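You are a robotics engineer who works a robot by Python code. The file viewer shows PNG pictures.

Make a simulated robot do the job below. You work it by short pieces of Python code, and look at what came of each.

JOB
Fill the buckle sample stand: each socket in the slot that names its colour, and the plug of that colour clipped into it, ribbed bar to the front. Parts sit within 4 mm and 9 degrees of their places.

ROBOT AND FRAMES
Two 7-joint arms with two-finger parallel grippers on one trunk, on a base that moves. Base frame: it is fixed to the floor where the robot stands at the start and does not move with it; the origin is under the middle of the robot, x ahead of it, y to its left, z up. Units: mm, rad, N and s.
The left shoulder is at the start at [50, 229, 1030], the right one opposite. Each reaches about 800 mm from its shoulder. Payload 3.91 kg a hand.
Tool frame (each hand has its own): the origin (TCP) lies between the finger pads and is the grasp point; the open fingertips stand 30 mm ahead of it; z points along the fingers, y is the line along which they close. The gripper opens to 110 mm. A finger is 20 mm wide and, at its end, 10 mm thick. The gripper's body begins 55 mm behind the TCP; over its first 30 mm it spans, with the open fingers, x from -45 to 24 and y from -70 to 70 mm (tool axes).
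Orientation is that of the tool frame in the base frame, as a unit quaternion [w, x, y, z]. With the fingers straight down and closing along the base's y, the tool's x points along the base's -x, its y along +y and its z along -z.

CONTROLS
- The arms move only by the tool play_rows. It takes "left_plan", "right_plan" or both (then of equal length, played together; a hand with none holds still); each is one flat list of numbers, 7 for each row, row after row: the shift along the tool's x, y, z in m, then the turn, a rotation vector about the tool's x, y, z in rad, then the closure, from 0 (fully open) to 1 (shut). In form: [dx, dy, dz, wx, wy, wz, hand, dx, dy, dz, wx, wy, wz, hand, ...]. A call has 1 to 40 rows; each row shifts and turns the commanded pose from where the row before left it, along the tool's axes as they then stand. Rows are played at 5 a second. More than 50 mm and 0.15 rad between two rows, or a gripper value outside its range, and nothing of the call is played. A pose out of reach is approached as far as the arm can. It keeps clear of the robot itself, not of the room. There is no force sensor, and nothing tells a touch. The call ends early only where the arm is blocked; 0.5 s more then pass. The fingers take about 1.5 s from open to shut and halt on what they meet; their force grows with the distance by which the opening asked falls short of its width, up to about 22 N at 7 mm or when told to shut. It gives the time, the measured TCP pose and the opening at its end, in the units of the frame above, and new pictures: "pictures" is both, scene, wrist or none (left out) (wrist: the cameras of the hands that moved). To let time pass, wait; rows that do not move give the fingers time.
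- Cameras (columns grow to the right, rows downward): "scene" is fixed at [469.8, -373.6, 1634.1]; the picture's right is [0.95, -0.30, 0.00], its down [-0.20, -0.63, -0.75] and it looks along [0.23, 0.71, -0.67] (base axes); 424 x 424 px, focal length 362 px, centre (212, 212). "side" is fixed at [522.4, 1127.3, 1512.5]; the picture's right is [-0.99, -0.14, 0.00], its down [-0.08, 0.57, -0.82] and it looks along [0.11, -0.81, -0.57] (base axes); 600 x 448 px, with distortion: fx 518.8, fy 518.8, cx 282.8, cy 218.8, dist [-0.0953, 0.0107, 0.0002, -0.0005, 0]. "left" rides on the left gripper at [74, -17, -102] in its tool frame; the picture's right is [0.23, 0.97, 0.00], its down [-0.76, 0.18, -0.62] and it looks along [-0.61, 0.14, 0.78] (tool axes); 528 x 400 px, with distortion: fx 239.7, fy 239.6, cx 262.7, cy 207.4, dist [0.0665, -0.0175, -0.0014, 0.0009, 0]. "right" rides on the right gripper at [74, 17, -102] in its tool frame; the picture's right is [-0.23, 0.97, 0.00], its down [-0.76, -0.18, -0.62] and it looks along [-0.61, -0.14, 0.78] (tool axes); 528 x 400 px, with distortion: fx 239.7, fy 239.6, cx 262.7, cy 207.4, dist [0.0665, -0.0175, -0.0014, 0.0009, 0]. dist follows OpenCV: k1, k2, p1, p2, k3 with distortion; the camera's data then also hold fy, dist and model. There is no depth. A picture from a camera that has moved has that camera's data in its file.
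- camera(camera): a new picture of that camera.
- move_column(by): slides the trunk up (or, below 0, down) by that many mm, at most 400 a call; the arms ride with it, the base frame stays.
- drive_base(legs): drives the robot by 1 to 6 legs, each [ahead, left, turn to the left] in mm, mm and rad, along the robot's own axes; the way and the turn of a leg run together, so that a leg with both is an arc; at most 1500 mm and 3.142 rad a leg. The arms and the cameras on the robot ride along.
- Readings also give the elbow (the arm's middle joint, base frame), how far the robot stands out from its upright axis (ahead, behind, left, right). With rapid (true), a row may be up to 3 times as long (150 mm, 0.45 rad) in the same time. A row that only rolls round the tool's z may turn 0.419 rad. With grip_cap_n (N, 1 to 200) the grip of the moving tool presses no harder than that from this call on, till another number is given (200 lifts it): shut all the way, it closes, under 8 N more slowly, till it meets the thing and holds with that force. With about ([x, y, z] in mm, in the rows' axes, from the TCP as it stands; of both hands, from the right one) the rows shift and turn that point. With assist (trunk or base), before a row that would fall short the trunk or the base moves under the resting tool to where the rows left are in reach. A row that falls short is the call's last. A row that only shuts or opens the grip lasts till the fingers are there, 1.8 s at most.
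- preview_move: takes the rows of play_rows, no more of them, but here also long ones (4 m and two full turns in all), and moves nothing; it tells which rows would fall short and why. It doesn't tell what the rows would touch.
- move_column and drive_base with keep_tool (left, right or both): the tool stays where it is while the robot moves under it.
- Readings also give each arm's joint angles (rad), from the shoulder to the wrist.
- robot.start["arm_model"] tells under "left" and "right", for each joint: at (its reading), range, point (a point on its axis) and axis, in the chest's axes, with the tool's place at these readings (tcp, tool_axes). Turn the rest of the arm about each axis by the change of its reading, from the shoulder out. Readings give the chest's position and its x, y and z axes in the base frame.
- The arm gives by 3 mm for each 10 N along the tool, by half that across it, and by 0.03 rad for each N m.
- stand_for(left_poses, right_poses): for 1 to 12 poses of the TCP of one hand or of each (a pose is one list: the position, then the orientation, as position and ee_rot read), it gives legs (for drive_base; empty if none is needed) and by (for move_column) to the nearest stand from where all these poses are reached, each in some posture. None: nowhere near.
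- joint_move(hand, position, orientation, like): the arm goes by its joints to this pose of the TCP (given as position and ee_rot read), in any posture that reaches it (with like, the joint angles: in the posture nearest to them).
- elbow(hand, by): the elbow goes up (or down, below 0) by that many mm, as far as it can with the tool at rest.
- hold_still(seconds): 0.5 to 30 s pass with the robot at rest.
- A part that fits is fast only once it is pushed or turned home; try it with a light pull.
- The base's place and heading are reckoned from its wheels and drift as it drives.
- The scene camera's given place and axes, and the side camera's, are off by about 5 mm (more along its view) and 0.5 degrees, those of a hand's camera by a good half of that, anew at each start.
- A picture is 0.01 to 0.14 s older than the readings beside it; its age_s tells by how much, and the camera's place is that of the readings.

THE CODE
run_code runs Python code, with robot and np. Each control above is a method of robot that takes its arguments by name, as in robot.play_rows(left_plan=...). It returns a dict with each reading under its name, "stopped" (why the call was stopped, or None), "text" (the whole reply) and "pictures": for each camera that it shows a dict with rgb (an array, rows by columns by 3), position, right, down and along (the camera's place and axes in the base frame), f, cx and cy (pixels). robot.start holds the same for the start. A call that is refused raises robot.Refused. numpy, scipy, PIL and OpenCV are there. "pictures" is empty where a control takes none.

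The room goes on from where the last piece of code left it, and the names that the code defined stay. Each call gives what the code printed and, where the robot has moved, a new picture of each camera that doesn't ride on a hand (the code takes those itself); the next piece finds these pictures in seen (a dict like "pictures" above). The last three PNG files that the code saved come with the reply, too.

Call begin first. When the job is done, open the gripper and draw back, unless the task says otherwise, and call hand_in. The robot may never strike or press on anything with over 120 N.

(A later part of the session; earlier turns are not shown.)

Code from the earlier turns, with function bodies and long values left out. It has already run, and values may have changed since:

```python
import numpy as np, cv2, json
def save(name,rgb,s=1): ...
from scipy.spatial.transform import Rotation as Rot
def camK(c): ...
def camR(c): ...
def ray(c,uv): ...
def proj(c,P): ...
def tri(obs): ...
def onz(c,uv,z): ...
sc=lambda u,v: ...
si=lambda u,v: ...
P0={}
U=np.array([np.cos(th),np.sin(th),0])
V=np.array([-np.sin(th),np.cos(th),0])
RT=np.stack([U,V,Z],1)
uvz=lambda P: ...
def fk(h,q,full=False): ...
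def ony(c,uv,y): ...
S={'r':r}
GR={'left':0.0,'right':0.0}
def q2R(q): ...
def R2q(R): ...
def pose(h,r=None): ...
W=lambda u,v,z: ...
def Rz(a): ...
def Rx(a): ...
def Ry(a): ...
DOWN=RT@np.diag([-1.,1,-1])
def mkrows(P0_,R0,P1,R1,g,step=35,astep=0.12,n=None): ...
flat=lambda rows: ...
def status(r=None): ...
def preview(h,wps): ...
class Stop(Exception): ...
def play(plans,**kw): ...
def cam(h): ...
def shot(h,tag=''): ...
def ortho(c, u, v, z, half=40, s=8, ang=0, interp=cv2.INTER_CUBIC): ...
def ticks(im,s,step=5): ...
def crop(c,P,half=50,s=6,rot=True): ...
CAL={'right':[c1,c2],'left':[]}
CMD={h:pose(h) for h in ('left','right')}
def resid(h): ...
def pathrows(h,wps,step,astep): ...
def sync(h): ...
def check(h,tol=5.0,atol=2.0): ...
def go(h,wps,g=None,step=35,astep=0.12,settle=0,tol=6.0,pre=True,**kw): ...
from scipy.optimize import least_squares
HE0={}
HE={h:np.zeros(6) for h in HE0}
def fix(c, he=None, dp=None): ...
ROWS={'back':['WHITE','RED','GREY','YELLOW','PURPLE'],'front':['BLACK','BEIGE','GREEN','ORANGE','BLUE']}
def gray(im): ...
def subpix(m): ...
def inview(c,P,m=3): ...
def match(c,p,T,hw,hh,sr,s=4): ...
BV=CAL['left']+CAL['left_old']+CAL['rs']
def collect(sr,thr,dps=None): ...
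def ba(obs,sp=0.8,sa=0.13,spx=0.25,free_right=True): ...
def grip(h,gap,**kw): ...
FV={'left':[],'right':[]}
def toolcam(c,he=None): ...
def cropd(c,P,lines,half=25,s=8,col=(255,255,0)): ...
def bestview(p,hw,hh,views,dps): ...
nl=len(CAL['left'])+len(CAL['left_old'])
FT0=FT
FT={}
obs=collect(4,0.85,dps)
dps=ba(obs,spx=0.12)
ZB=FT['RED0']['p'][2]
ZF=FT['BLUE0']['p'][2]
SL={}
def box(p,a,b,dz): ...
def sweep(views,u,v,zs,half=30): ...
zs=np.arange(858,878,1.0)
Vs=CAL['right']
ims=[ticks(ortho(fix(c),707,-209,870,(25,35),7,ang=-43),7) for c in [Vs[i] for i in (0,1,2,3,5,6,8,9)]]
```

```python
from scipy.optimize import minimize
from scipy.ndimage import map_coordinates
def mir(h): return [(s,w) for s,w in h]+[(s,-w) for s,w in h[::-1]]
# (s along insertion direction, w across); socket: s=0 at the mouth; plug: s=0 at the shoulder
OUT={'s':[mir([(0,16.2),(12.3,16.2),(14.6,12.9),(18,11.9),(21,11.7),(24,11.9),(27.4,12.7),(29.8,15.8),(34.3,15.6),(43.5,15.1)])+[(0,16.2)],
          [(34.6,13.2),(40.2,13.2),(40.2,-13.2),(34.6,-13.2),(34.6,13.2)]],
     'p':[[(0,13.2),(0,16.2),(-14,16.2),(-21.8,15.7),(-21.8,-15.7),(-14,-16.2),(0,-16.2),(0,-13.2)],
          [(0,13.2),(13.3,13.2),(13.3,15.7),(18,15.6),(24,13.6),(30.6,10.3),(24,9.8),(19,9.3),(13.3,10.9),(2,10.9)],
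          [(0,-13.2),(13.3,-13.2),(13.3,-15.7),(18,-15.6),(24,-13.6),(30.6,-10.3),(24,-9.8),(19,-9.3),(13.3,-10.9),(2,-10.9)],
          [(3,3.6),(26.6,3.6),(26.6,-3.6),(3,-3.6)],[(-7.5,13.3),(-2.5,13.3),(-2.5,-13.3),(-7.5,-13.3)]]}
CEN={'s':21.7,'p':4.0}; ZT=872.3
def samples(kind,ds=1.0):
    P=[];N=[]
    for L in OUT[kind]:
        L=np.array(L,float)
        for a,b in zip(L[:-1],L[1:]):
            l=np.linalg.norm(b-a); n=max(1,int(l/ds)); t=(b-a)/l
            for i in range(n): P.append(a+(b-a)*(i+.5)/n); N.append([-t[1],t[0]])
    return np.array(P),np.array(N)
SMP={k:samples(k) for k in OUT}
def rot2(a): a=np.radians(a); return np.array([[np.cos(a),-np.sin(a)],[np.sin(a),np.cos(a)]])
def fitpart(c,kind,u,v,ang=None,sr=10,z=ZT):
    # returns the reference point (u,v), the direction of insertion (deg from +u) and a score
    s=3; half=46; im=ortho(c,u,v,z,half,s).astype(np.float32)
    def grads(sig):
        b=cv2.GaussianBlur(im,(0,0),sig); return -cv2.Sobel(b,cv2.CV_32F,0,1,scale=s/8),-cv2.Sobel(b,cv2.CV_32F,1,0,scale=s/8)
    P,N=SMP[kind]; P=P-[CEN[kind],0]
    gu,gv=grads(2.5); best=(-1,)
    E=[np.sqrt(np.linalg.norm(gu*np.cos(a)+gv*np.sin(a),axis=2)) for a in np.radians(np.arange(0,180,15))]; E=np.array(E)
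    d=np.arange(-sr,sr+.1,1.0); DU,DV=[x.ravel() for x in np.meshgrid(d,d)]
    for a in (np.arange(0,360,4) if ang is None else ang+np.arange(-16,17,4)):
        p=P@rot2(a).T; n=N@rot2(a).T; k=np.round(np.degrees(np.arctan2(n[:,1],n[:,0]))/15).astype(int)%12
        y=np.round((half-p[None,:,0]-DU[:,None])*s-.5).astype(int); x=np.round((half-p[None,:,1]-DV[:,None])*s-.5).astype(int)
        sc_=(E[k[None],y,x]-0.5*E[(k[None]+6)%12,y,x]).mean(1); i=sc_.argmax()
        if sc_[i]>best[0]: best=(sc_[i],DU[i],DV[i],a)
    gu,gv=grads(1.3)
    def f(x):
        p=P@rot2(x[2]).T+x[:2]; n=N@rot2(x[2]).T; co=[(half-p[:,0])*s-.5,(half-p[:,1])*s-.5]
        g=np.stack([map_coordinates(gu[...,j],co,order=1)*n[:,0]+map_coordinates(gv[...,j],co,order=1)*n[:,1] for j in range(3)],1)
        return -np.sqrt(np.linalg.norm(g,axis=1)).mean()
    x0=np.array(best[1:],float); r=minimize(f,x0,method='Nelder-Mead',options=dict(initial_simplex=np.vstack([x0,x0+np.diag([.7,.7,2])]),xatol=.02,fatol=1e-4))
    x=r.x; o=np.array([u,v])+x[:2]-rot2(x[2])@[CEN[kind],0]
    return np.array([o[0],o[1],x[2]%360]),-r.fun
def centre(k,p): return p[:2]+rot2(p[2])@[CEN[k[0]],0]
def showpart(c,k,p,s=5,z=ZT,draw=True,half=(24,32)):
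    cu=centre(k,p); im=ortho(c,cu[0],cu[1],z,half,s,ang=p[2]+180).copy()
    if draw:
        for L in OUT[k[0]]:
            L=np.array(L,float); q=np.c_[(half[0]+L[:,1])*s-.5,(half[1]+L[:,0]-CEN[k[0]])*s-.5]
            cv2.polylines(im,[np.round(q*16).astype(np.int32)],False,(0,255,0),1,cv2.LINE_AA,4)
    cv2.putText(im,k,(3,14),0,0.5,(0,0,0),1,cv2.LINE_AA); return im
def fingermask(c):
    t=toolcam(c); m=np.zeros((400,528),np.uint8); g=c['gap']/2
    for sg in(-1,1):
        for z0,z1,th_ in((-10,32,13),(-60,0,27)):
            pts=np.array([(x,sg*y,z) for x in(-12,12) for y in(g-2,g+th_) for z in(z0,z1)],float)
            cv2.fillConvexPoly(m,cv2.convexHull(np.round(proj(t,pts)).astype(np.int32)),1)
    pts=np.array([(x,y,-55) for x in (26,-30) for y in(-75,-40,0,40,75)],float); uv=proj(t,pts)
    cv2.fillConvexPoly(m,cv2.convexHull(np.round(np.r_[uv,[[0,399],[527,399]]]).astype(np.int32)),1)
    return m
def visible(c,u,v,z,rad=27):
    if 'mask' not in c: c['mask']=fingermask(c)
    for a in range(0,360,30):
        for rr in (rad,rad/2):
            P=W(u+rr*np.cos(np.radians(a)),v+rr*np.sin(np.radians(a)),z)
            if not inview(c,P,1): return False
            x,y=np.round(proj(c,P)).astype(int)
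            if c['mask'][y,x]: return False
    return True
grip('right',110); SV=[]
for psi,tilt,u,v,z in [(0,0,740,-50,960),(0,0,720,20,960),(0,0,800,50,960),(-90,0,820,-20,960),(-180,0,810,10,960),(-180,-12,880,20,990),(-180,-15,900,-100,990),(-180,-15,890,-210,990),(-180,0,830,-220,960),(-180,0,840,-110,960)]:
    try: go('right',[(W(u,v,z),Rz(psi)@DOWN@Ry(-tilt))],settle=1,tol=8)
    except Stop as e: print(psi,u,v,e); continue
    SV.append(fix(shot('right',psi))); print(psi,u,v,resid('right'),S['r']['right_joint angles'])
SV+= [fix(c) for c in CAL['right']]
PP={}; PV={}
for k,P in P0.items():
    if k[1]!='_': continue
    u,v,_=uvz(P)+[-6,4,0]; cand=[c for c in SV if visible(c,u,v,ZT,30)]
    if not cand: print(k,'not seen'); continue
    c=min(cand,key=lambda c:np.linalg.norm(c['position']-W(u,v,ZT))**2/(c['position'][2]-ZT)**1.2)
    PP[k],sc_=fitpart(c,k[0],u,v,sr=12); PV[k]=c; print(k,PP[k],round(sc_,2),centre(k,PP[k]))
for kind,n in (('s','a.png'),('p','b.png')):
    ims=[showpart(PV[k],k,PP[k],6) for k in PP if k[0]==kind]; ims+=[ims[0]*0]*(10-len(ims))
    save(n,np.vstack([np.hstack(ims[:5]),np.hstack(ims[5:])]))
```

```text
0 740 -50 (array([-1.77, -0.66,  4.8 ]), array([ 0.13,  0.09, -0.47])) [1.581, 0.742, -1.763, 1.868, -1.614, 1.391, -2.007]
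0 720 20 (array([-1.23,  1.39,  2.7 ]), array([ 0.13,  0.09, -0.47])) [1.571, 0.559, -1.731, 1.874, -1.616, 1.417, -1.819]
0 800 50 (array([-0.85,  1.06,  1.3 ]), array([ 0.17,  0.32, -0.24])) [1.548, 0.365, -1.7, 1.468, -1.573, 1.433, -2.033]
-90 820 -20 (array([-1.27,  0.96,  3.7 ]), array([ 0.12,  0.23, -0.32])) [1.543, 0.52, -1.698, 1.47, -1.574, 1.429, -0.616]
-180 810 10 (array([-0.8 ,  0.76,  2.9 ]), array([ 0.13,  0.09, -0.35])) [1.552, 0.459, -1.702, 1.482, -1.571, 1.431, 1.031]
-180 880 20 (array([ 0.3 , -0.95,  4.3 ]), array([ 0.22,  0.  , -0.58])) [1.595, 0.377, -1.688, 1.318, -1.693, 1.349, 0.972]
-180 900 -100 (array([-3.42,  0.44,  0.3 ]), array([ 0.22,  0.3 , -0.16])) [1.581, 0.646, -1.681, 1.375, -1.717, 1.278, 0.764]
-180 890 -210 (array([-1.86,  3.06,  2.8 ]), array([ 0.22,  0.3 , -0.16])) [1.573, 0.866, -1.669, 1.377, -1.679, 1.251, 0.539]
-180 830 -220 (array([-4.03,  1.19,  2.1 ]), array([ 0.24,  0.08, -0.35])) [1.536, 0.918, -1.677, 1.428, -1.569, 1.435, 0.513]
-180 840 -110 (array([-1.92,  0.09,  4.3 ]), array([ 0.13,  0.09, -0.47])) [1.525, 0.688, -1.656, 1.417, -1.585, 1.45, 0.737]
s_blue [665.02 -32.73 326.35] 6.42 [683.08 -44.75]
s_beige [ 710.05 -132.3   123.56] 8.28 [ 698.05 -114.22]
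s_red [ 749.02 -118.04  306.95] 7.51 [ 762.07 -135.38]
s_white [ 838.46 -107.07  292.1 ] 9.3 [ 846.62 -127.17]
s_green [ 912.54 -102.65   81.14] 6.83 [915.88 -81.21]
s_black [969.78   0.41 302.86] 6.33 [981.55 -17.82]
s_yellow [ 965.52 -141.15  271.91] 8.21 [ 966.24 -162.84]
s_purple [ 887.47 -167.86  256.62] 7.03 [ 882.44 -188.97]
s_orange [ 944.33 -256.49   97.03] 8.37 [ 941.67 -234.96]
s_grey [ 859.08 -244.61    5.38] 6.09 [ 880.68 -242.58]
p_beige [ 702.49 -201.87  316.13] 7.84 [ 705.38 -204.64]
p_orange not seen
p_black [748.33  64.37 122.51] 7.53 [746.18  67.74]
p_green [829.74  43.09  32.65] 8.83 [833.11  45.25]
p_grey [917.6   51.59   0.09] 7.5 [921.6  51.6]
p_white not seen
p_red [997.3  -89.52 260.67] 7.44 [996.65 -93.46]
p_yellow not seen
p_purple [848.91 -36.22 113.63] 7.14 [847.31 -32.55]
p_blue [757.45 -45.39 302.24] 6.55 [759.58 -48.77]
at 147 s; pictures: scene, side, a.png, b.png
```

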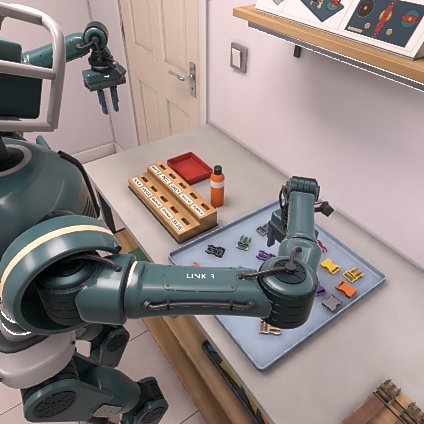

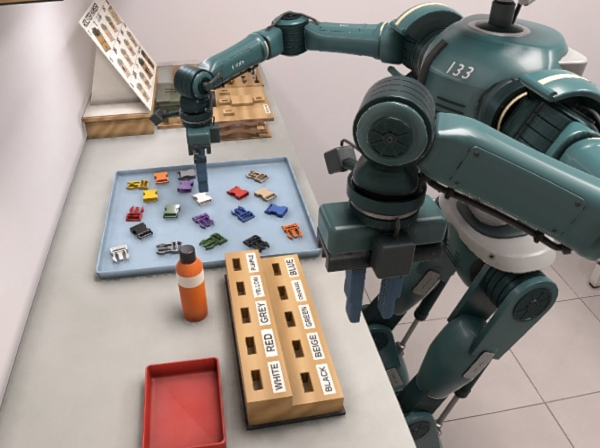

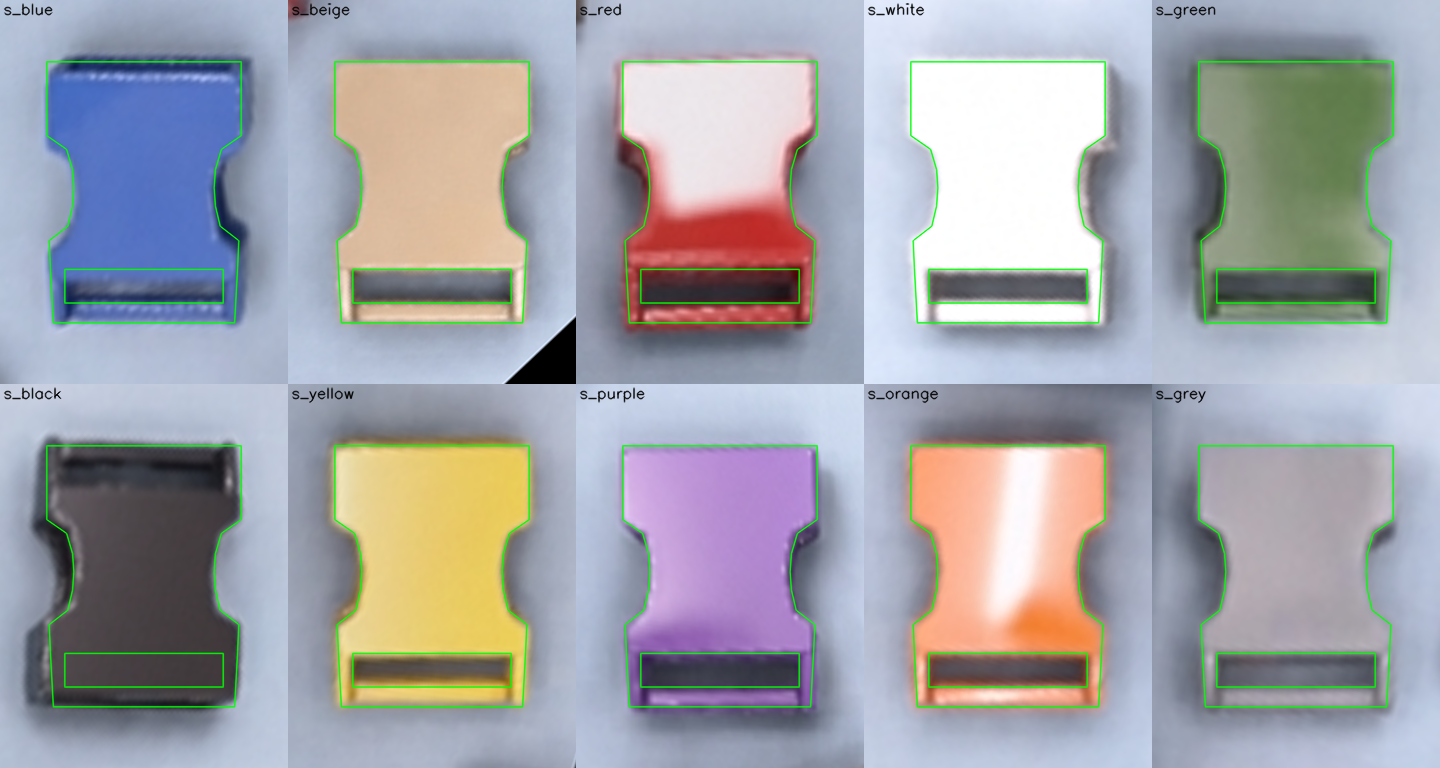

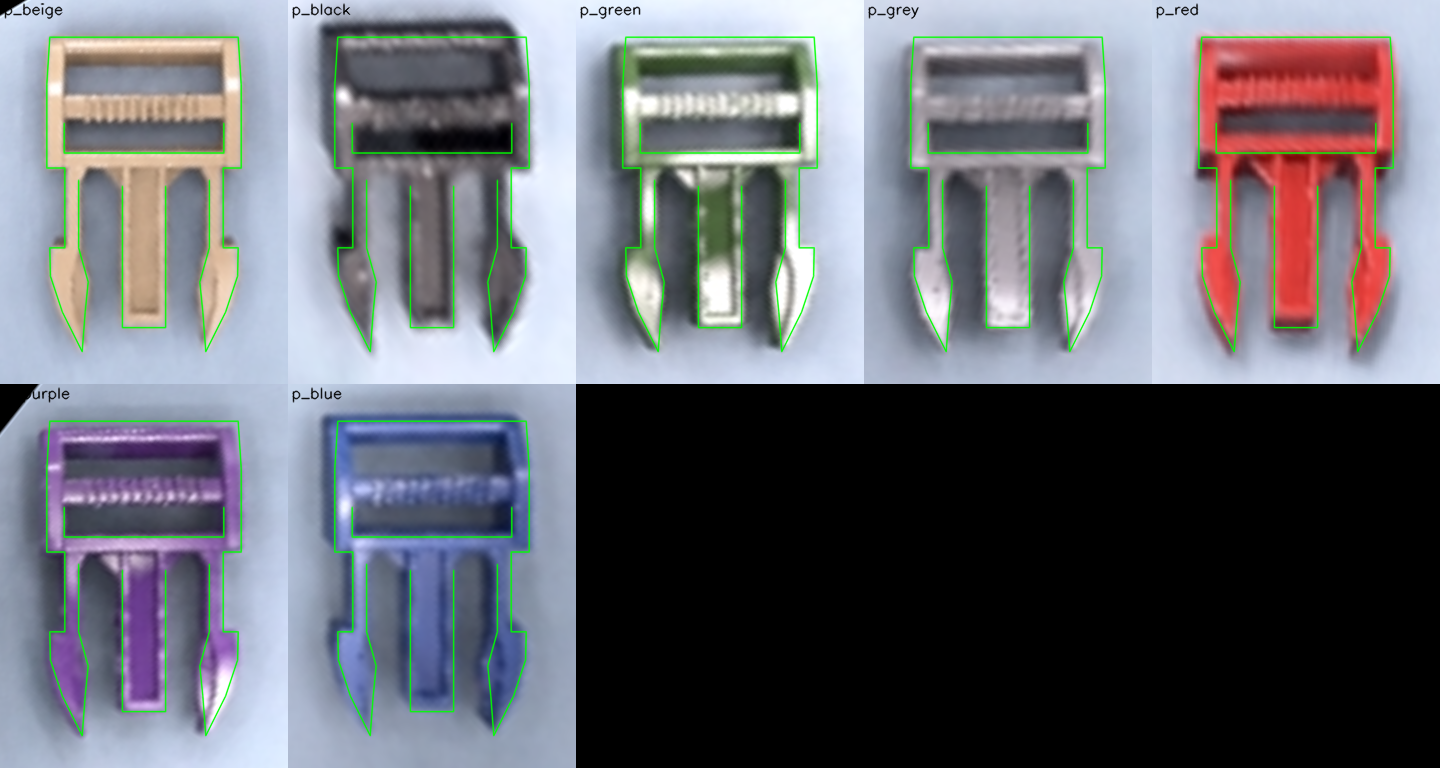

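```python
PP['s_black'],_=fitpart(PV['s_black'],'s',*centre('s',PP['s_black']),ang=123); print(PP['s_black'])
def pnp(c,thr=0.88,verbose=False):
    # pose of the camera from the labels; returns corrected camera, and tool pose
    dp=np.zeros(6)
    for it,sr in enumerate((5,2)):
        cc=fix(c,dp=dp); O=[]
        for k,f in FT.items():
            m=match(cc,f['p'],f['T'],f['hw'],f['hh'],sr)
            if m and m[0]>thr: O.append((W(*f['p']),m[1]))
        if len(O)<2: return None
        Pw=np.array([o[0] for o in O]); uv=np.array([o[1] for o in O])
        f=lambda d:np.r_[((proj(fix(c,dp=d),Pw)-uv)/0.1).ravel(),d/np.r_[[1.2]*3,[.15]*3]]
        s=least_squares(f,dp,loss='soft_l1',f_scale=2,diff_step=None); dp=s.x
    cc=fix(c,dp=dp); t=toolcam(c); Rt=camR(cc)@camR(t).T; P=cc['position']-Rt@t['position']
    cc['P']=P; cc['R']=Rt; cc['n']=len(O); cc['rms']=float(np.std(s.fun[:-6])*0.1); cc['dp']=dp
    return cc
sync('right'); go('right',[(W(800,-190,960),Rz(-180)@DOWN)])
sync('left'); RI=Rz(90)@DOWN
go('left',[(W(722,440,1060),RI),(W(722,380,985),RI)])
def rep(tag):
    c=pnp(shot('left')); Pc,Rc=CMD['left']
    print(tag,'t',S['r']['time'],'read',resid('left')[0],'pnp',uvz(c['P']-Pc),np.degrees(uvz(Rot.from_matrix(c['R']@Rc.T).as_rotvec())),c['n'],round(c['rms'],3))
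rep('arrive')
for i in range(2): S['r']=robot.hold_still(seconds=0.6); rep('hold')
go('left',[(W(722,260,985),RI)]); rep('-120')
for i in range(2): S['r']=robot.hold_still(seconds=0.6); rep('hold')
P=np.array([722,260,985.])
for d in [(1,0,0),(1,0,0),(-1,0,0),(-1,0,0),(0,1,0),(0,1,0),(0,-1,0),(0,-1,0),(0,0,-1),(0,0,-1),(0,0,-10),(0,0,-10),(0,0,10)]:
    P+=d; go('left',[(W(*P),RI)]); rep(str(d))
```

```text
[992.17 -35.5  121.31]
arrive t 150.4 read [-0.57  0.41 -1.6 ] pnp [ 0.33  1.22 -2.56] [ 0.07 -0.15 -0.04] 6 0.025
hold t 151.0 read [-0.6   0.32 -1.6 ] pnp [ 0.37  1.13 -2.52] [ 0.03 -0.17 -0.07] 6 0.023
hold t 151.6 read [-0.57  0.41 -1.7 ] pnp [ 0.35  1.23 -2.55] [ 0.03 -0.16 -0.05] 6 0.025
-120 t 152.9 read [ 0.19  2.3  -3.4 ] pnp [ 1.48  2.84 -2.03] [ 0.21 -0.07  0.01] 7 0.049
hold t 153.5 read [ 0.31  2.37 -3.4 ] pnp [ 1.73  3.12 -2.02] [ 0.05 -0.08 -0.02] 6 0.029
hold t 154.1 read [ 0.34  2.46 -3.4 ] pnp [ 1.73  3.23 -1.98] [ 0.07 -0.09 -0.02] 5 0.023
(1, 0, 0) t 154.6 read [ 0.42  2.21 -2.  ] pnp [ 2.1   2.67 -1.94] [ 0.05 -0.08  0.01] 6 0.033
(1, 0, 0) t 155.0 read [ 2.49  2.25 -0.9 ] pnp [ 2.68  2.84 -1.83] [ 0.05 -0.13  0.  ] 6 0.035
(-1, 0, 0) t 155.5 read [ 1.5   1.01 -1.8 ] pnp [ 2.24  2.34 -1.98] [ 0.07 -0.05 -0.04] 6 0.026
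(-1, 0, 0) t 156.0 read [ 1.01  2.56 -1.  ] pnp [ 2.37  3.   -0.99] [ 0.05 -0.06 -0.05] 6 0.018
(0, 1, 0) t 156.3 read [ 1.13  1.62 -1.  ] pnp [ 2.39  2.   -0.89] [ 0.06 -0.06 -0.03] 6 0.018
(0, 1, 0) t 157.0 read [ 1.67  2.24 -0.8 ] pnp [ 2.42  2.8  -0.82] [ 0.05 -0.11 -0.03] 6 0.022
(0, -1, 0) t 157.5 read [1.61 2.1  0.2 ] pnp [ 2.3   2.74 -0.87] [ 0.03 -0.07 -0.04] 5 0.015
(0, -1, 0) t 157.9 read [ 1.2  0.6 -0.9] pnp [ 2.49  2.28 -0.75] [ 0.01 -0.08 -0.06] 6 0.033
(0, 0, -1) t 158.4 read [ 1.32  2.56 -2.4 ] pnp [ 2.58  2.24 -1.73] [ 0.05 -0.1  -0.02] 6 0.031
(0, 0, -1) t 158.9 read [ 0.38  0.66 -1.1 ] pnp [ 2.57  2.37 -1.81] [-0.01 -0.06 -0.04] 5 0.032
(0, 0, -10) t 159.6 read [ 1.52  0.92 -1.6 ] pnp [ 3.06  1.76 -1.35] [0.08 0.03 0.  ] 6 0.036
(0, 0, -10) t 160.1 read [ 2.66  1.17 -2.  ] pnp [ 3.65  2.67 -1.81] [ 0.06 -0.07 -0.09] 4 0.031
(0, 0, 10) t 160.6 read [ 2.27  1.93 -2.3 ] pnp [ 3.4   2.3  -2.18] [ 0.05 -0.04 -0.01] 5 0.037
at 161 s; pictures: scene, side
```

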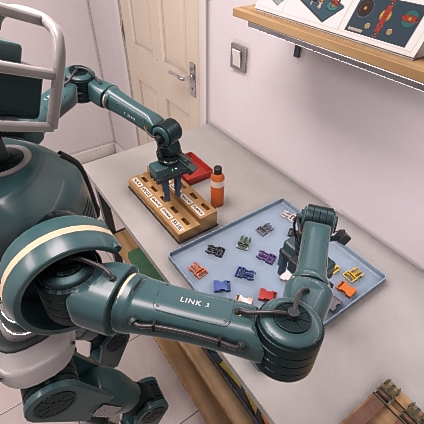

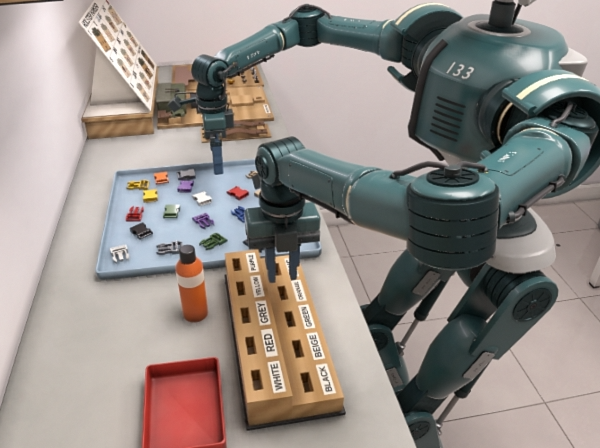

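```python
def blend(h,w=0.7):
    P,R=pose(h); Pc,Rc=CMD[h]
    CMD[h]=(Pc+w*(P-Pc),Rot.from_rotvec(w*Rot.from_matrix(R@Rc.T).as_rotvec()).as_matrix()@Rc)
def mv(h,wps,**kw):
    r=go(h,wps,**kw); blend(h); return r
def camat(c,P,R):
    t=toolcam(c); d=dict(c); d['position']=P+R@t['position']; d['right'],d['down'],d['along']=(R@camR(t)).T; d['P']=P; d['R']=R; return d
def look(h,tag=''):
    c=shot(h,tag); f=fix(c); t=toolcam(c); R2=camR(f)@camR(t).T; P2=f['position']-R2@t['position']
    Pc,Rc=CMD[h]; CMD[h]=(0.6*Pc+0.4*P2,Rot.from_rotvec(0.4*Rot.from_matrix(R2@Rc.T).as_rotvec()).as_matrix()@Rc)
    return camat(c,*CMD[h])
sync('left'); mv('left',[(W(700,400,1080),Rz(135)@DOWN)])
sync('right'); grip('right',2); Rr=Rz(-180)@DOWN
mv('right',[(W(790,-205,905),Rr)]); look('right')
for z in (899,897,895,893.5,892,890.5,889,887.5):
    go('right',[(W(790,-205,z),Rr)],settle=1); c=shot('right'); f=fix(c); P2=f['position']-camR(f)@camR(toolcam(c)).T@toolcam(c)['position']
    zz=(pose('right')[0][2]+P2[2])/2; print(z,pose('right')[0][2],round(P2[2],1))
    if zz-z>2.8: break
go('right',[(W(790,-205,930),Rr)]); blend('right',1); status()
```

```text
899 900.3 899.4
897 897.3 896.9
895 894.7 894.4
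893.5 893.7 894.7
892 893.7 893.3
890.5 893.7 893.3
left uvz [ 696.72  399.01 1080.5 ] x [ 0.71 -0.71  0.  ] z [-0.   -0.01 -1.  ] gap 24.7 q [ 1.97  1.14 -1.81  2.03 -1.36  1.61  0.09] elb [ 490.  620. 1250.]
right uvz [ 790.36 -203.56  930.4 ] x [1. 0. 0.] z [ 0.    0.01 -1.  ] gap 0.2 q [ 1.52  0.98 -1.75  1.6  -1.61  1.34  0.62] elb [ 541. -361. 1186.]
t 169.1 chest [ 301.82  116.74 1201.1 ] stopped None
at 169 s; pictures: scene, side
```

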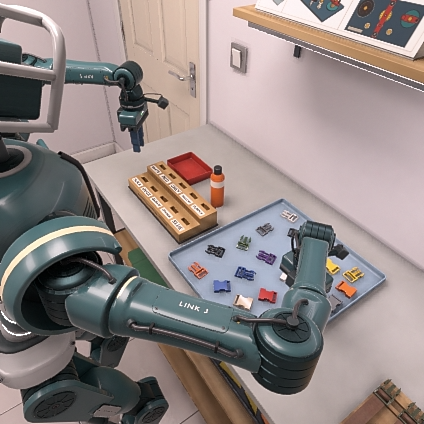

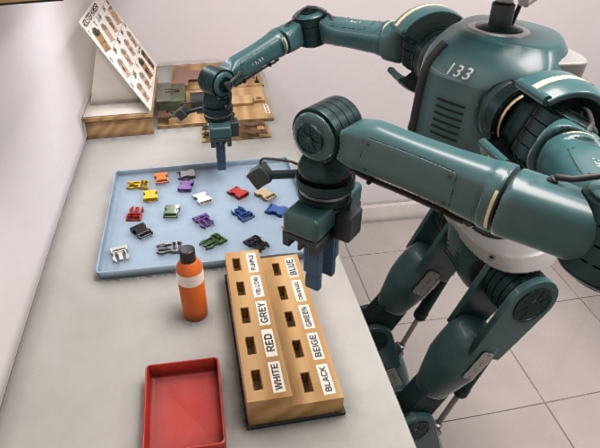

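```python
ZG=895.0; SG={'s':7.0,'p':-10.5}
BOX={'s':(0,43.5),'p':(-22,31)}
def partpoly(k,p):
    a,b=BOX[k[0]]; return np.array([(a,16.3),(b,16.3),(b,-16.3),(a,-16.3)])@rot2(p[2]).T+p[:2]
def polydist(A,B):
    if cv2.intersectConvexConvex(A.astype(np.float32),B.astype(np.float32))[0]>0: return -1.
    return min(min(abs(cv2.pointPolygonTest(X.astype(np.float32),(float(q[0]),float(q[1])),True)) for q in Y) for X,Y in((A,B),(B,A)))
def clearance(k,p,gap=46,sg=None,off=0):
    sg=SG[k[0]] if sg is None else sg; out=[]
    for s_ in(-1,1):
        F=np.array([(sg-10,s_*gap/2+off),(sg+10,s_*gap/2+off),(sg+10,s_*(gap/2+10.5)+off),(sg-10,s_*(gap/2+10.5)+off)])@rot2(p[2]).T+p[:2]
        out+=[(round(polydist(F,partpoly(j,q)),1),j) for j,q in PP.items() if j!=k]
    return min(out) if out else (99,'')
def yaw_now(h):
    R=CMD[h][1]; x=RT.T@R[:,0]; a=np.degrees(np.arctan2(x[1],x[0]))-180
    q7=S['r'][h+'_joint angles'][6]; guess=-np.degrees(q7+2.2) if h=='right' else np.degrees(q7+2.2)
    return a+360*np.round((guess-a)/360)
def yawpath(h,P1,psi1,tilt=0):
    # straight move with the roll going the way that the wrist allows
    P0_=CMD[h][0]; p0=yaw_now(h); n=max(1,int(np.ceil(abs(psi1-p0)/100)))
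    return [(P0_+(P1-P0_)*(i+1)/n,Rz(p0+(psi1-p0)*(i+1)/n)@DOWN) for i in range(n)]
def pickpsi(th_): 
    p=th_%360; return p-360 if p>50 else p
def hover(k,gap=46,back=22,z=926):
    p=PP[k]; psi=pickpsi(p[2]); c=centre(k,p)+rot2(p[2])@[back,0]
    GR['right']=1-70/110
    zt=max(CMD['right'][0][2],950)
    wps=[] if CMD['right'][0][2]>945 else [(np.r_[CMD['right'][0][:2],950],CMD['right'][1])]
    if wps: mv('right',wps)
    mv('right',yawpath('right',W(c[0],c[1],955),psi),tol=8); mv('right',[(W(c[0],c[1],z),Rz(psi)@DOWN)],settle=1)
    cc=look('right',k); q,sc_=fitpart(cc,k[0],*centre(k,p),ang=p[2],sr=7); print(k,'fit',q,'was',p,round(sc_,1),'clear',clearance(k,q,gap))
    PP[k]=q; return cc
def lower(k,gap=46,off=0,sg=None):
    p=PP[k]; sg=SG[k[0]] if sg is None else sg; g=p[:2]+rot2(p[2])@[sg,off]; R=Rz(p[2])@DOWN
    GR['right']=1-gap/110
    mv('right',[(W(g[0],g[1],912),R)],settle=3); cc=look('right')
    mv('right',[(W(g[0],g[1],ZG+4),R)],step=8); go('right',[(W(g[0],g[1],ZG),R)],settle=1)
    return cc
cc=hover('s_beige'); c2=lower('s_beige'); c3=shot('right'); status()
save('a.png',np.hstack([showpart(cc,'s_beige',PP['s_beige'],8),showpart(c2,'s_beige',PP['s_beige'],8),cv2.resize(c3['rgb'][40:240,160:360][::-1,::-1],(512,512),interpolation=cv2.INTER_CUBIC)]))
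```

```text
s_beige fit [ 710.43 -132.26  123.98] was [ 710.05 -132.3   123.56] 7.3 clear (7.1, 's_red')
left uvz [ 696.91  398.95 1080.8 ] x [ 0.71 -0.71  0.  ] z [-0. -0. -1.] gap 24.7 q [ 1.97  1.14 -1.8   2.03 -1.36  1.62  0.09] elb [ 491.  618. 1254.]
right uvz [ 706.56 -126.66  895.9 ] x [ 0.56 -0.83  0.  ] z [ 0. -0. -1.] gap 46.2 q [ 1.43  0.98 -1.78  1.96 -1.78  1.3   1.99] elb [ 536. -360. 1171.]
t 175.7 chest [ 301.82  116.74 1200.6 ] stopped None
at 176 s; pictures: scene, side, a.png
```

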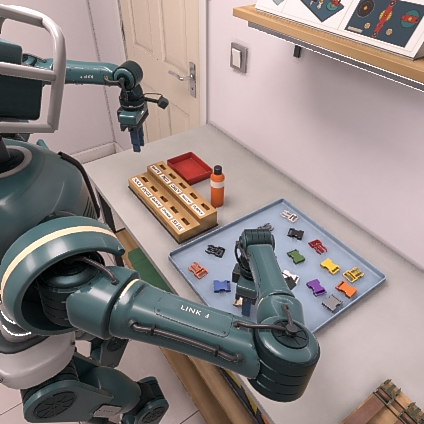

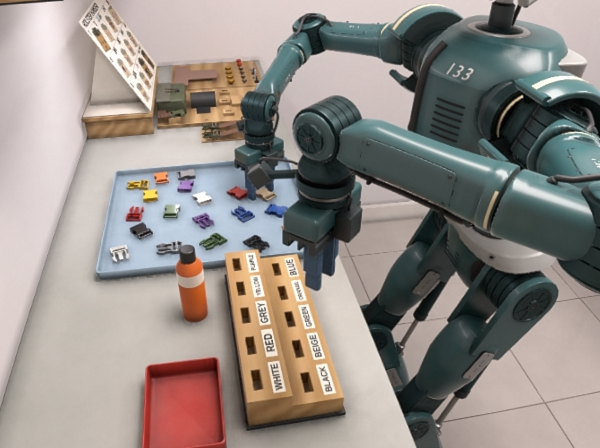

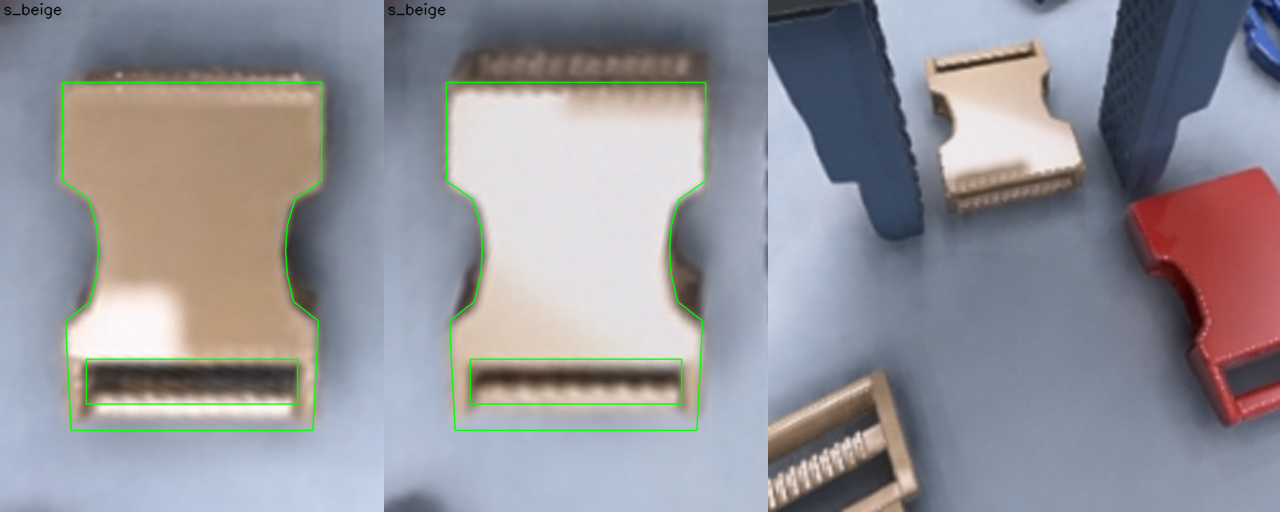

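```python
def shut(h,**kw):
    GR[h]=1.0; r=play({h:[[0]*6+[1.0]]},**kw); return r[h+'_finger_gap']
print('gap',shut('right')); c4=shot('right')
mv('right',[(CMD['right'][0]+[0,0,60],CMD['right'][1])],step=20); c5=look('right'); print(S['r']['right_finger_gap'])
RU=lambda b:Rot.from_rotvec(U*np.radians(b)).as_matrix()
BETA=45; H=W(700,40,1010)
RHL=RU(-BETA)@Rz(180)@DOWN; RHR=RU(90-BETA)@Rz(-90)@DOWN
print(RT.T@RHL,RT.T@RHR)
def to_hand_right():
    PR=H-RHR[:,2]*26.5
    wps=yawpath('right',PR+[0,0,0]-40*V,-90)+[(PR,RHR)]
    mv('right',wps,tol=8)
to_hand_right()
mv('left',[(W(700,250,1120),Rz(180)@DOWN),(H-RHL[:,2]*(30+60),RHL)],g=1-30/110,tol=8)
status()
cl=look('left'); cr=look('right')
save('a.png',np.hstack([cv2.resize(c['rgb'][40:240,160:360][::-1,::-1],(600,600),interpolation=cv2.INTER_CUBIC) for c in (c4,c5)]))
save('b.png',np.hstack([cl['rgb'][:260][::-1,::-1],cr['rgb'][:260][::-1,::-1]]),1.5)
```

```text
gap 32.7
32.7
[[ 1.   -0.    0.  ]
 [-0.   -0.71 -0.71]
 [ 0.    0.71 -0.71]] [[-0.    1.   -0.  ]
 [ 0.71  0.    0.71]
 [ 0.71  0.   -0.71]]
left uvz [ 698.53  102.55 1071.8 ] x [1. 0. 0.] z [ 0.   -0.7  -0.71] gap 29.4 q [ 1.64  0.67 -1.64  2.   -1.28  0.78  1.22] elb [ 606.  523. 1220.]
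right uvz [ 698.75   20.43 1028.6 ] x [0.   0.71 0.71] z [ 0.    0.71 -0.71] gap 32.7 q [ 1.33  1.   -1.42  2.06 -1.25  0.92 -0.68] elb [ 529. -362. 1162.]
t 187.2 chest [ 302.58  116.48 1203.4 ] stopped None
at 187 s; pictures: scene, side, a.png, b.png
```

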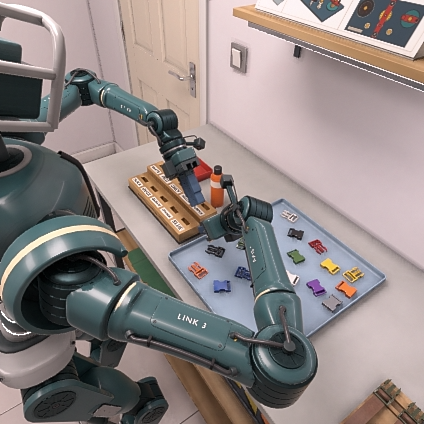

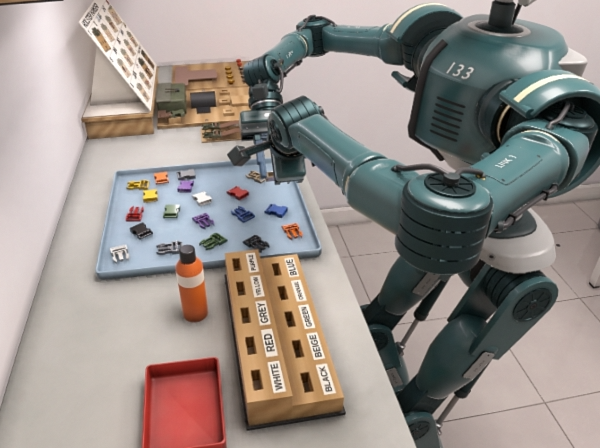

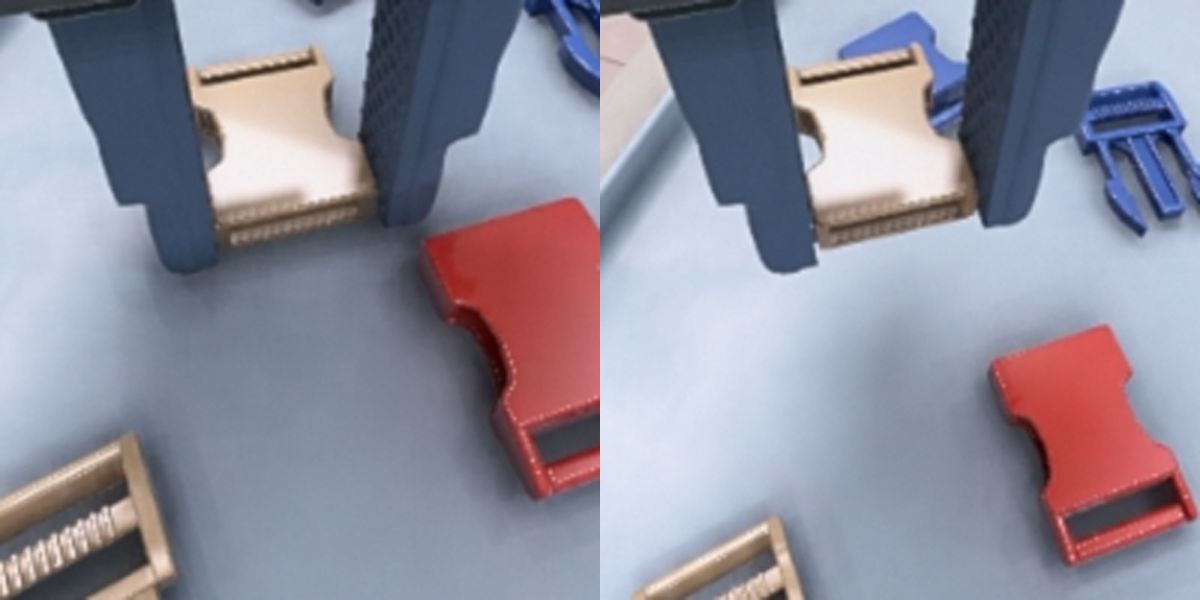

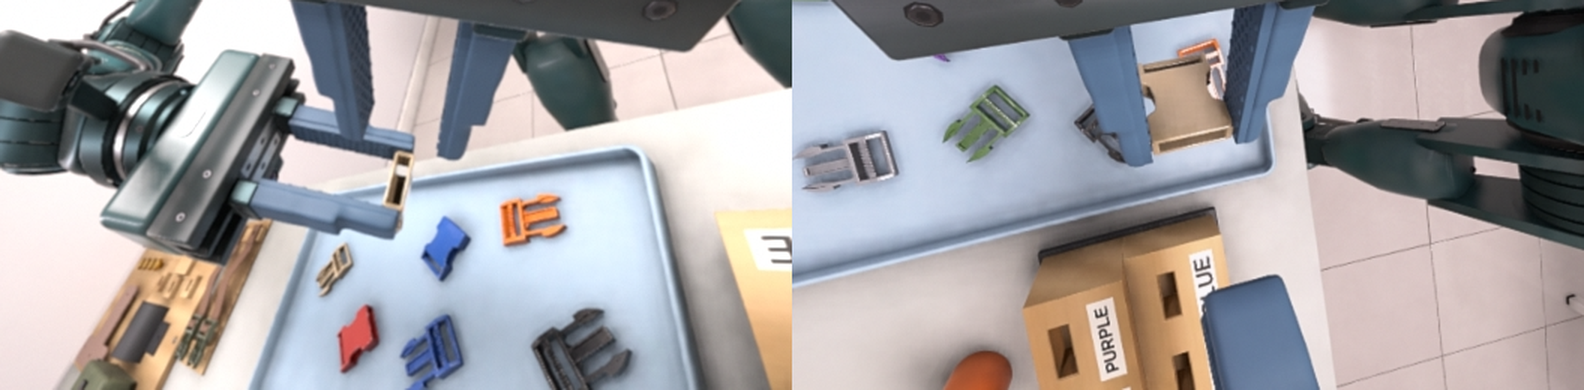

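```python
TH=10.4
def wire(kind):
    Ls=[]
    if kind=='s':
        o=np.array(OUT['s'][0])
        for n in(TH/2,-TH/2): Ls.append(np.c_[o,np.where((o[:,0]>40)&(n>0),n-3,n)])
        Ls+=[np.array([(0,w,TH/2),(0,w,-TH/2)]) for w in(16.2,-16.2)]
    else:
        o=np.array(OUT['p'][0]+[(0,13.2)])
        for n in(TH/2,-TH/2): Ls.append(np.c_[o,np.where((o[:,0]<-20)&(n>0),n-3,n)])
        Ls+=[np.array([(0,w,TH/2),(0,w,-TH/2)]) for w in(16.2,-16.2)]
        for L in OUT['p'][1:4]:
            for n in(3.2,-3.2): Ls.append(np.c_[np.array(L),np.full(len(L),n)])
    return Ls
def wl(kind,P,R): return [L@R.T+P for L in wire(kind)]
RPR=np.diag([-1.,1,-1])                      # part axes (a,w,n) in the right tool frame
RPL=np.array([[0,1,0],[0,0,1],[1,0,0.]])     # part axes in the left tool frame
print(np.linalg.det(RPL),(RHL@RPL-RHR@RPR).round(3).max())
inR=np.array([7,0,27.5])
mv('left',[(H-RHL[:,2]*(30+7+12),RHL)],settle=1)
cl=look('left'); cr=look('right')
Pp=cr['P']+cr['R']@inR; Rp=cr['R']@RPR
def fw(c,gap=None):
    g=(c['gap'] if gap is None else gap)/2
    return [np.array([(10,sg*g,0),(10,sg*g,30),(-10,sg*g,30),(-10,sg*g,0)])@c['R'].T+c['P'] for sg in(-1,1)]+[np.array([(10,sg*g,30),(10,sg*(g+10),30),(-10,sg*(g+10),30),(-10,sg*g,30)])@c['R'].T+c['P'] for sg in(-1,1)]
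save('a.png',np.hstack([cropd(cl,Pp+Rp@[10,0,0],wl('s',Pp,Rp),45,8)[::-1,::-1],cropd(cr,Pp+Rp@[-5,0,0],wl('s',Pp,Rp)+fw(cl),72,5)[::-1,::-1]]))
save('b.png',np.hstack([cropd(cl,Pp+Rp@[10,0,0],[],45,8)[::-1,::-1],cropd(cr,Pp+Rp@[15,0,0],[],45,8)[::-1,::-1]]))
```

```text
1.0 -0.0
at 188 s; pictures: scene, side, a.png, b.png
```

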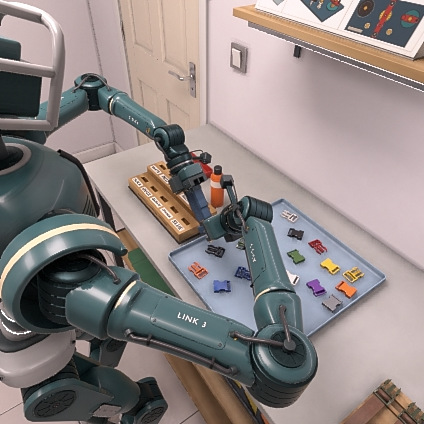

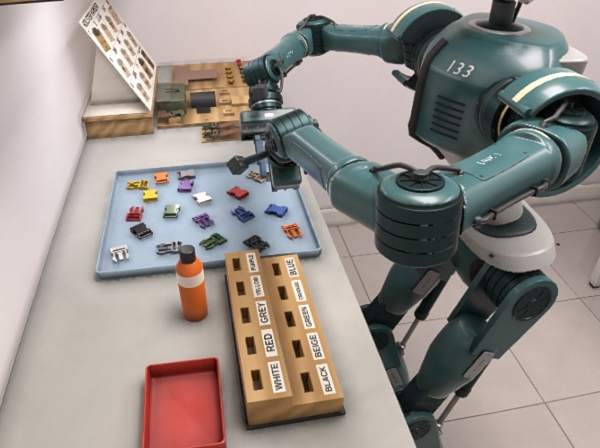

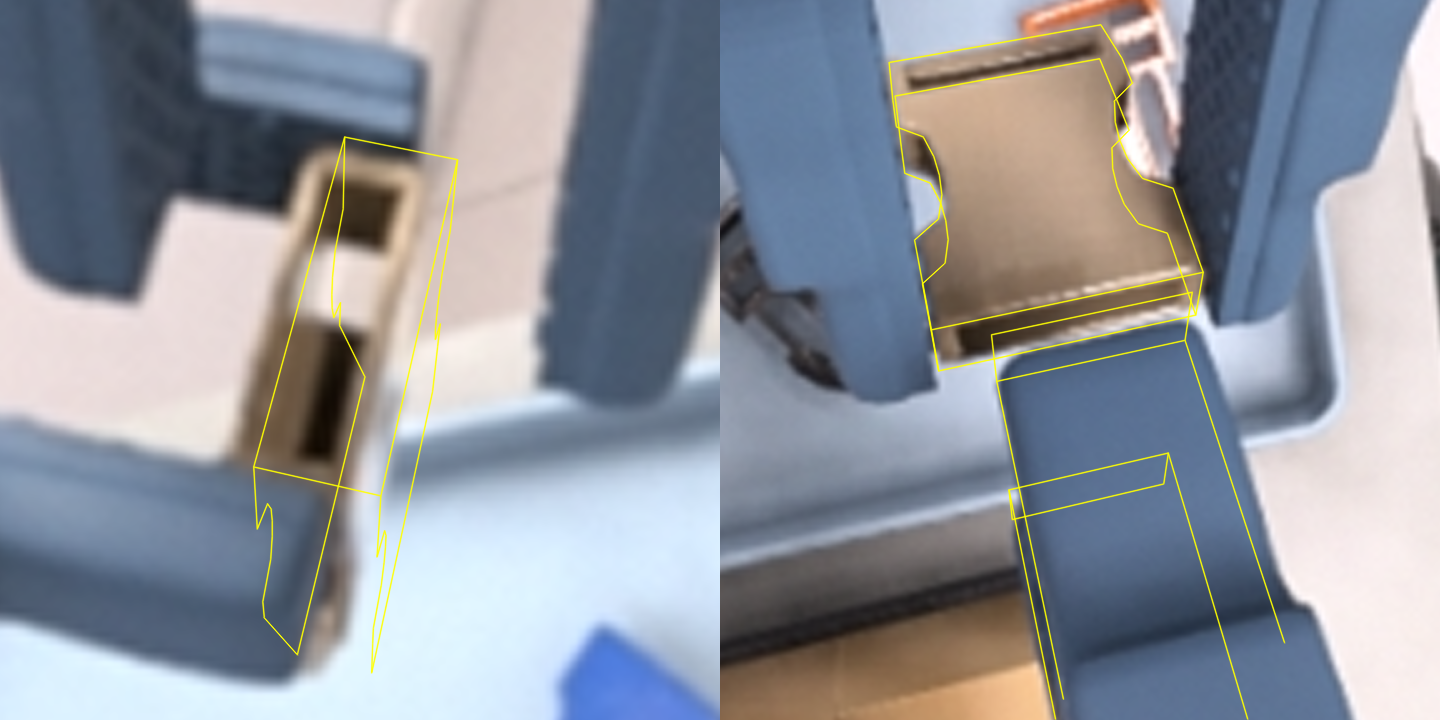

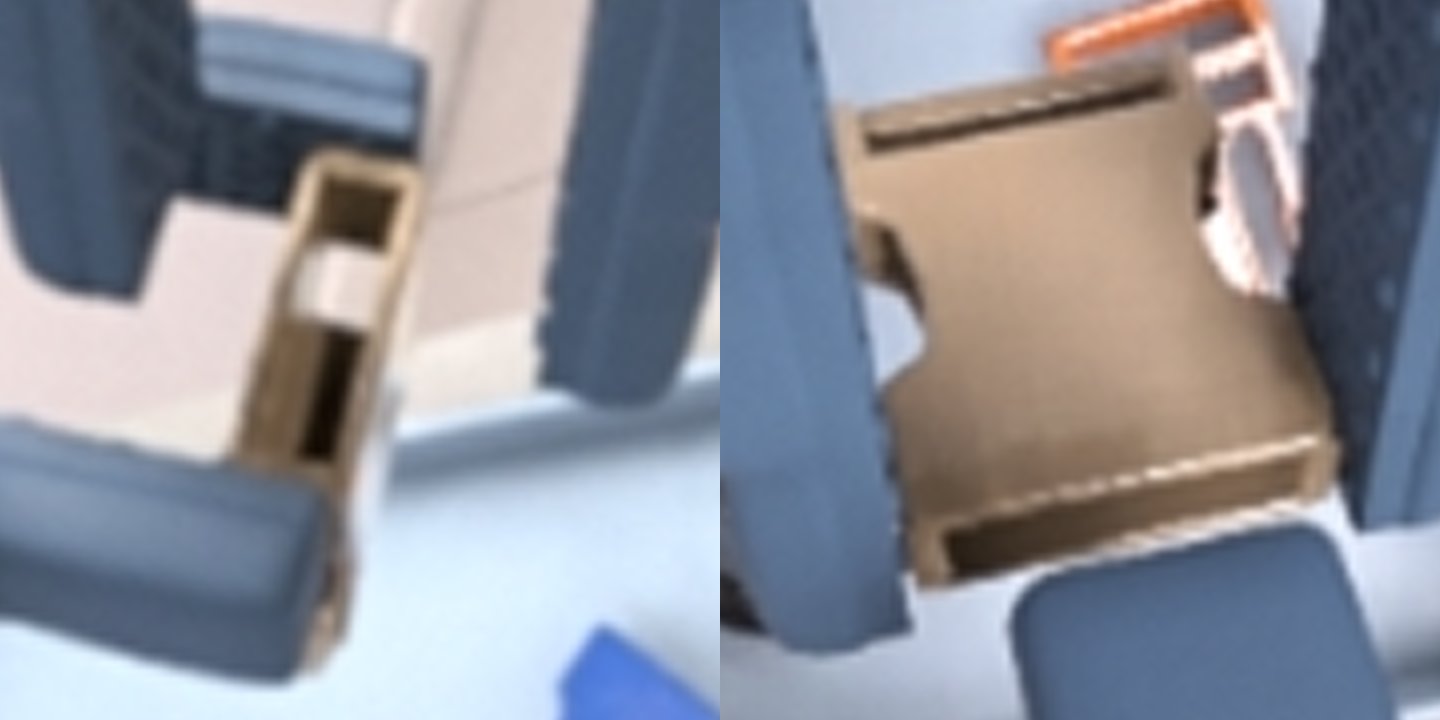

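```python
Pp=Pp+Rp@[0,0,2.6]
OV=12.0
mv('left',[(Pp+Rp@[OV-30,0,0],RHL)],step=12,settle=1)
cl=look('left'); print('left gap',shut('left')); cl2=shot('left')
grip('right',60); S['r']=robot.hold_still(seconds=0.5); cr2=look('right'); print(S['r']['left_finger_gap'],S['r']['right_finger_gap'])
mv('right',[(CMD['right'][0]-RHR[:,2]*25,RHR)],step=15)
mv('right',[(CMD['right'][0]-RHR[:,0]*55,RHR)],g=0.1,settle=2)
cl=look('left'); cr=look('right'); status()
inL=np.array([0,0,30-OV]); Pp=cl['P']+cl['R']@inL; Rp=cl['R']@RPL
save('a.png',np.hstack([cropd(cl,Pp+Rp@[20,0,0],wl('s',Pp,Rp),45,8)[::-1,::-1],cropd(cr,Pp+Rp@[15,0,0],wl('s',Pp,Rp)+fw(cl),60,6)[::-1,::-1]]))
save('b.png',np.hstack([cropd(cl,Pp+Rp@[20,0,0],[],45,8)[::-1,::-1],cropd(cr,Pp+Rp@[15,0,0],[],60,6)[::-1,::-1]]))
```

```text
left gap 10.5
10.5 59.5
left uvz [ 700.75   57.37 1028.4 ] x [ 1. -0. -0.] z [-0.   -0.71 -0.71] gap 10.5 q [ 1.58  0.52 -1.72  1.92 -1.42  0.66  1.3 ] elb [ 633.  480. 1202.]
right uvz [ 699.31  -39.05 1007.5 ] x [-0.    0.71  0.71] z [ 0.    0.71 -0.71] gap 99.4 q [ 1.24  1.15 -1.4   2.02 -1.15  0.96 -0.92] elb [ 488. -386. 1163.]
t 193.1 chest [ 302.77  117.37 1204.5 ] stopped None
at 193 s; pictures: scene, side, a.png, b.png
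```

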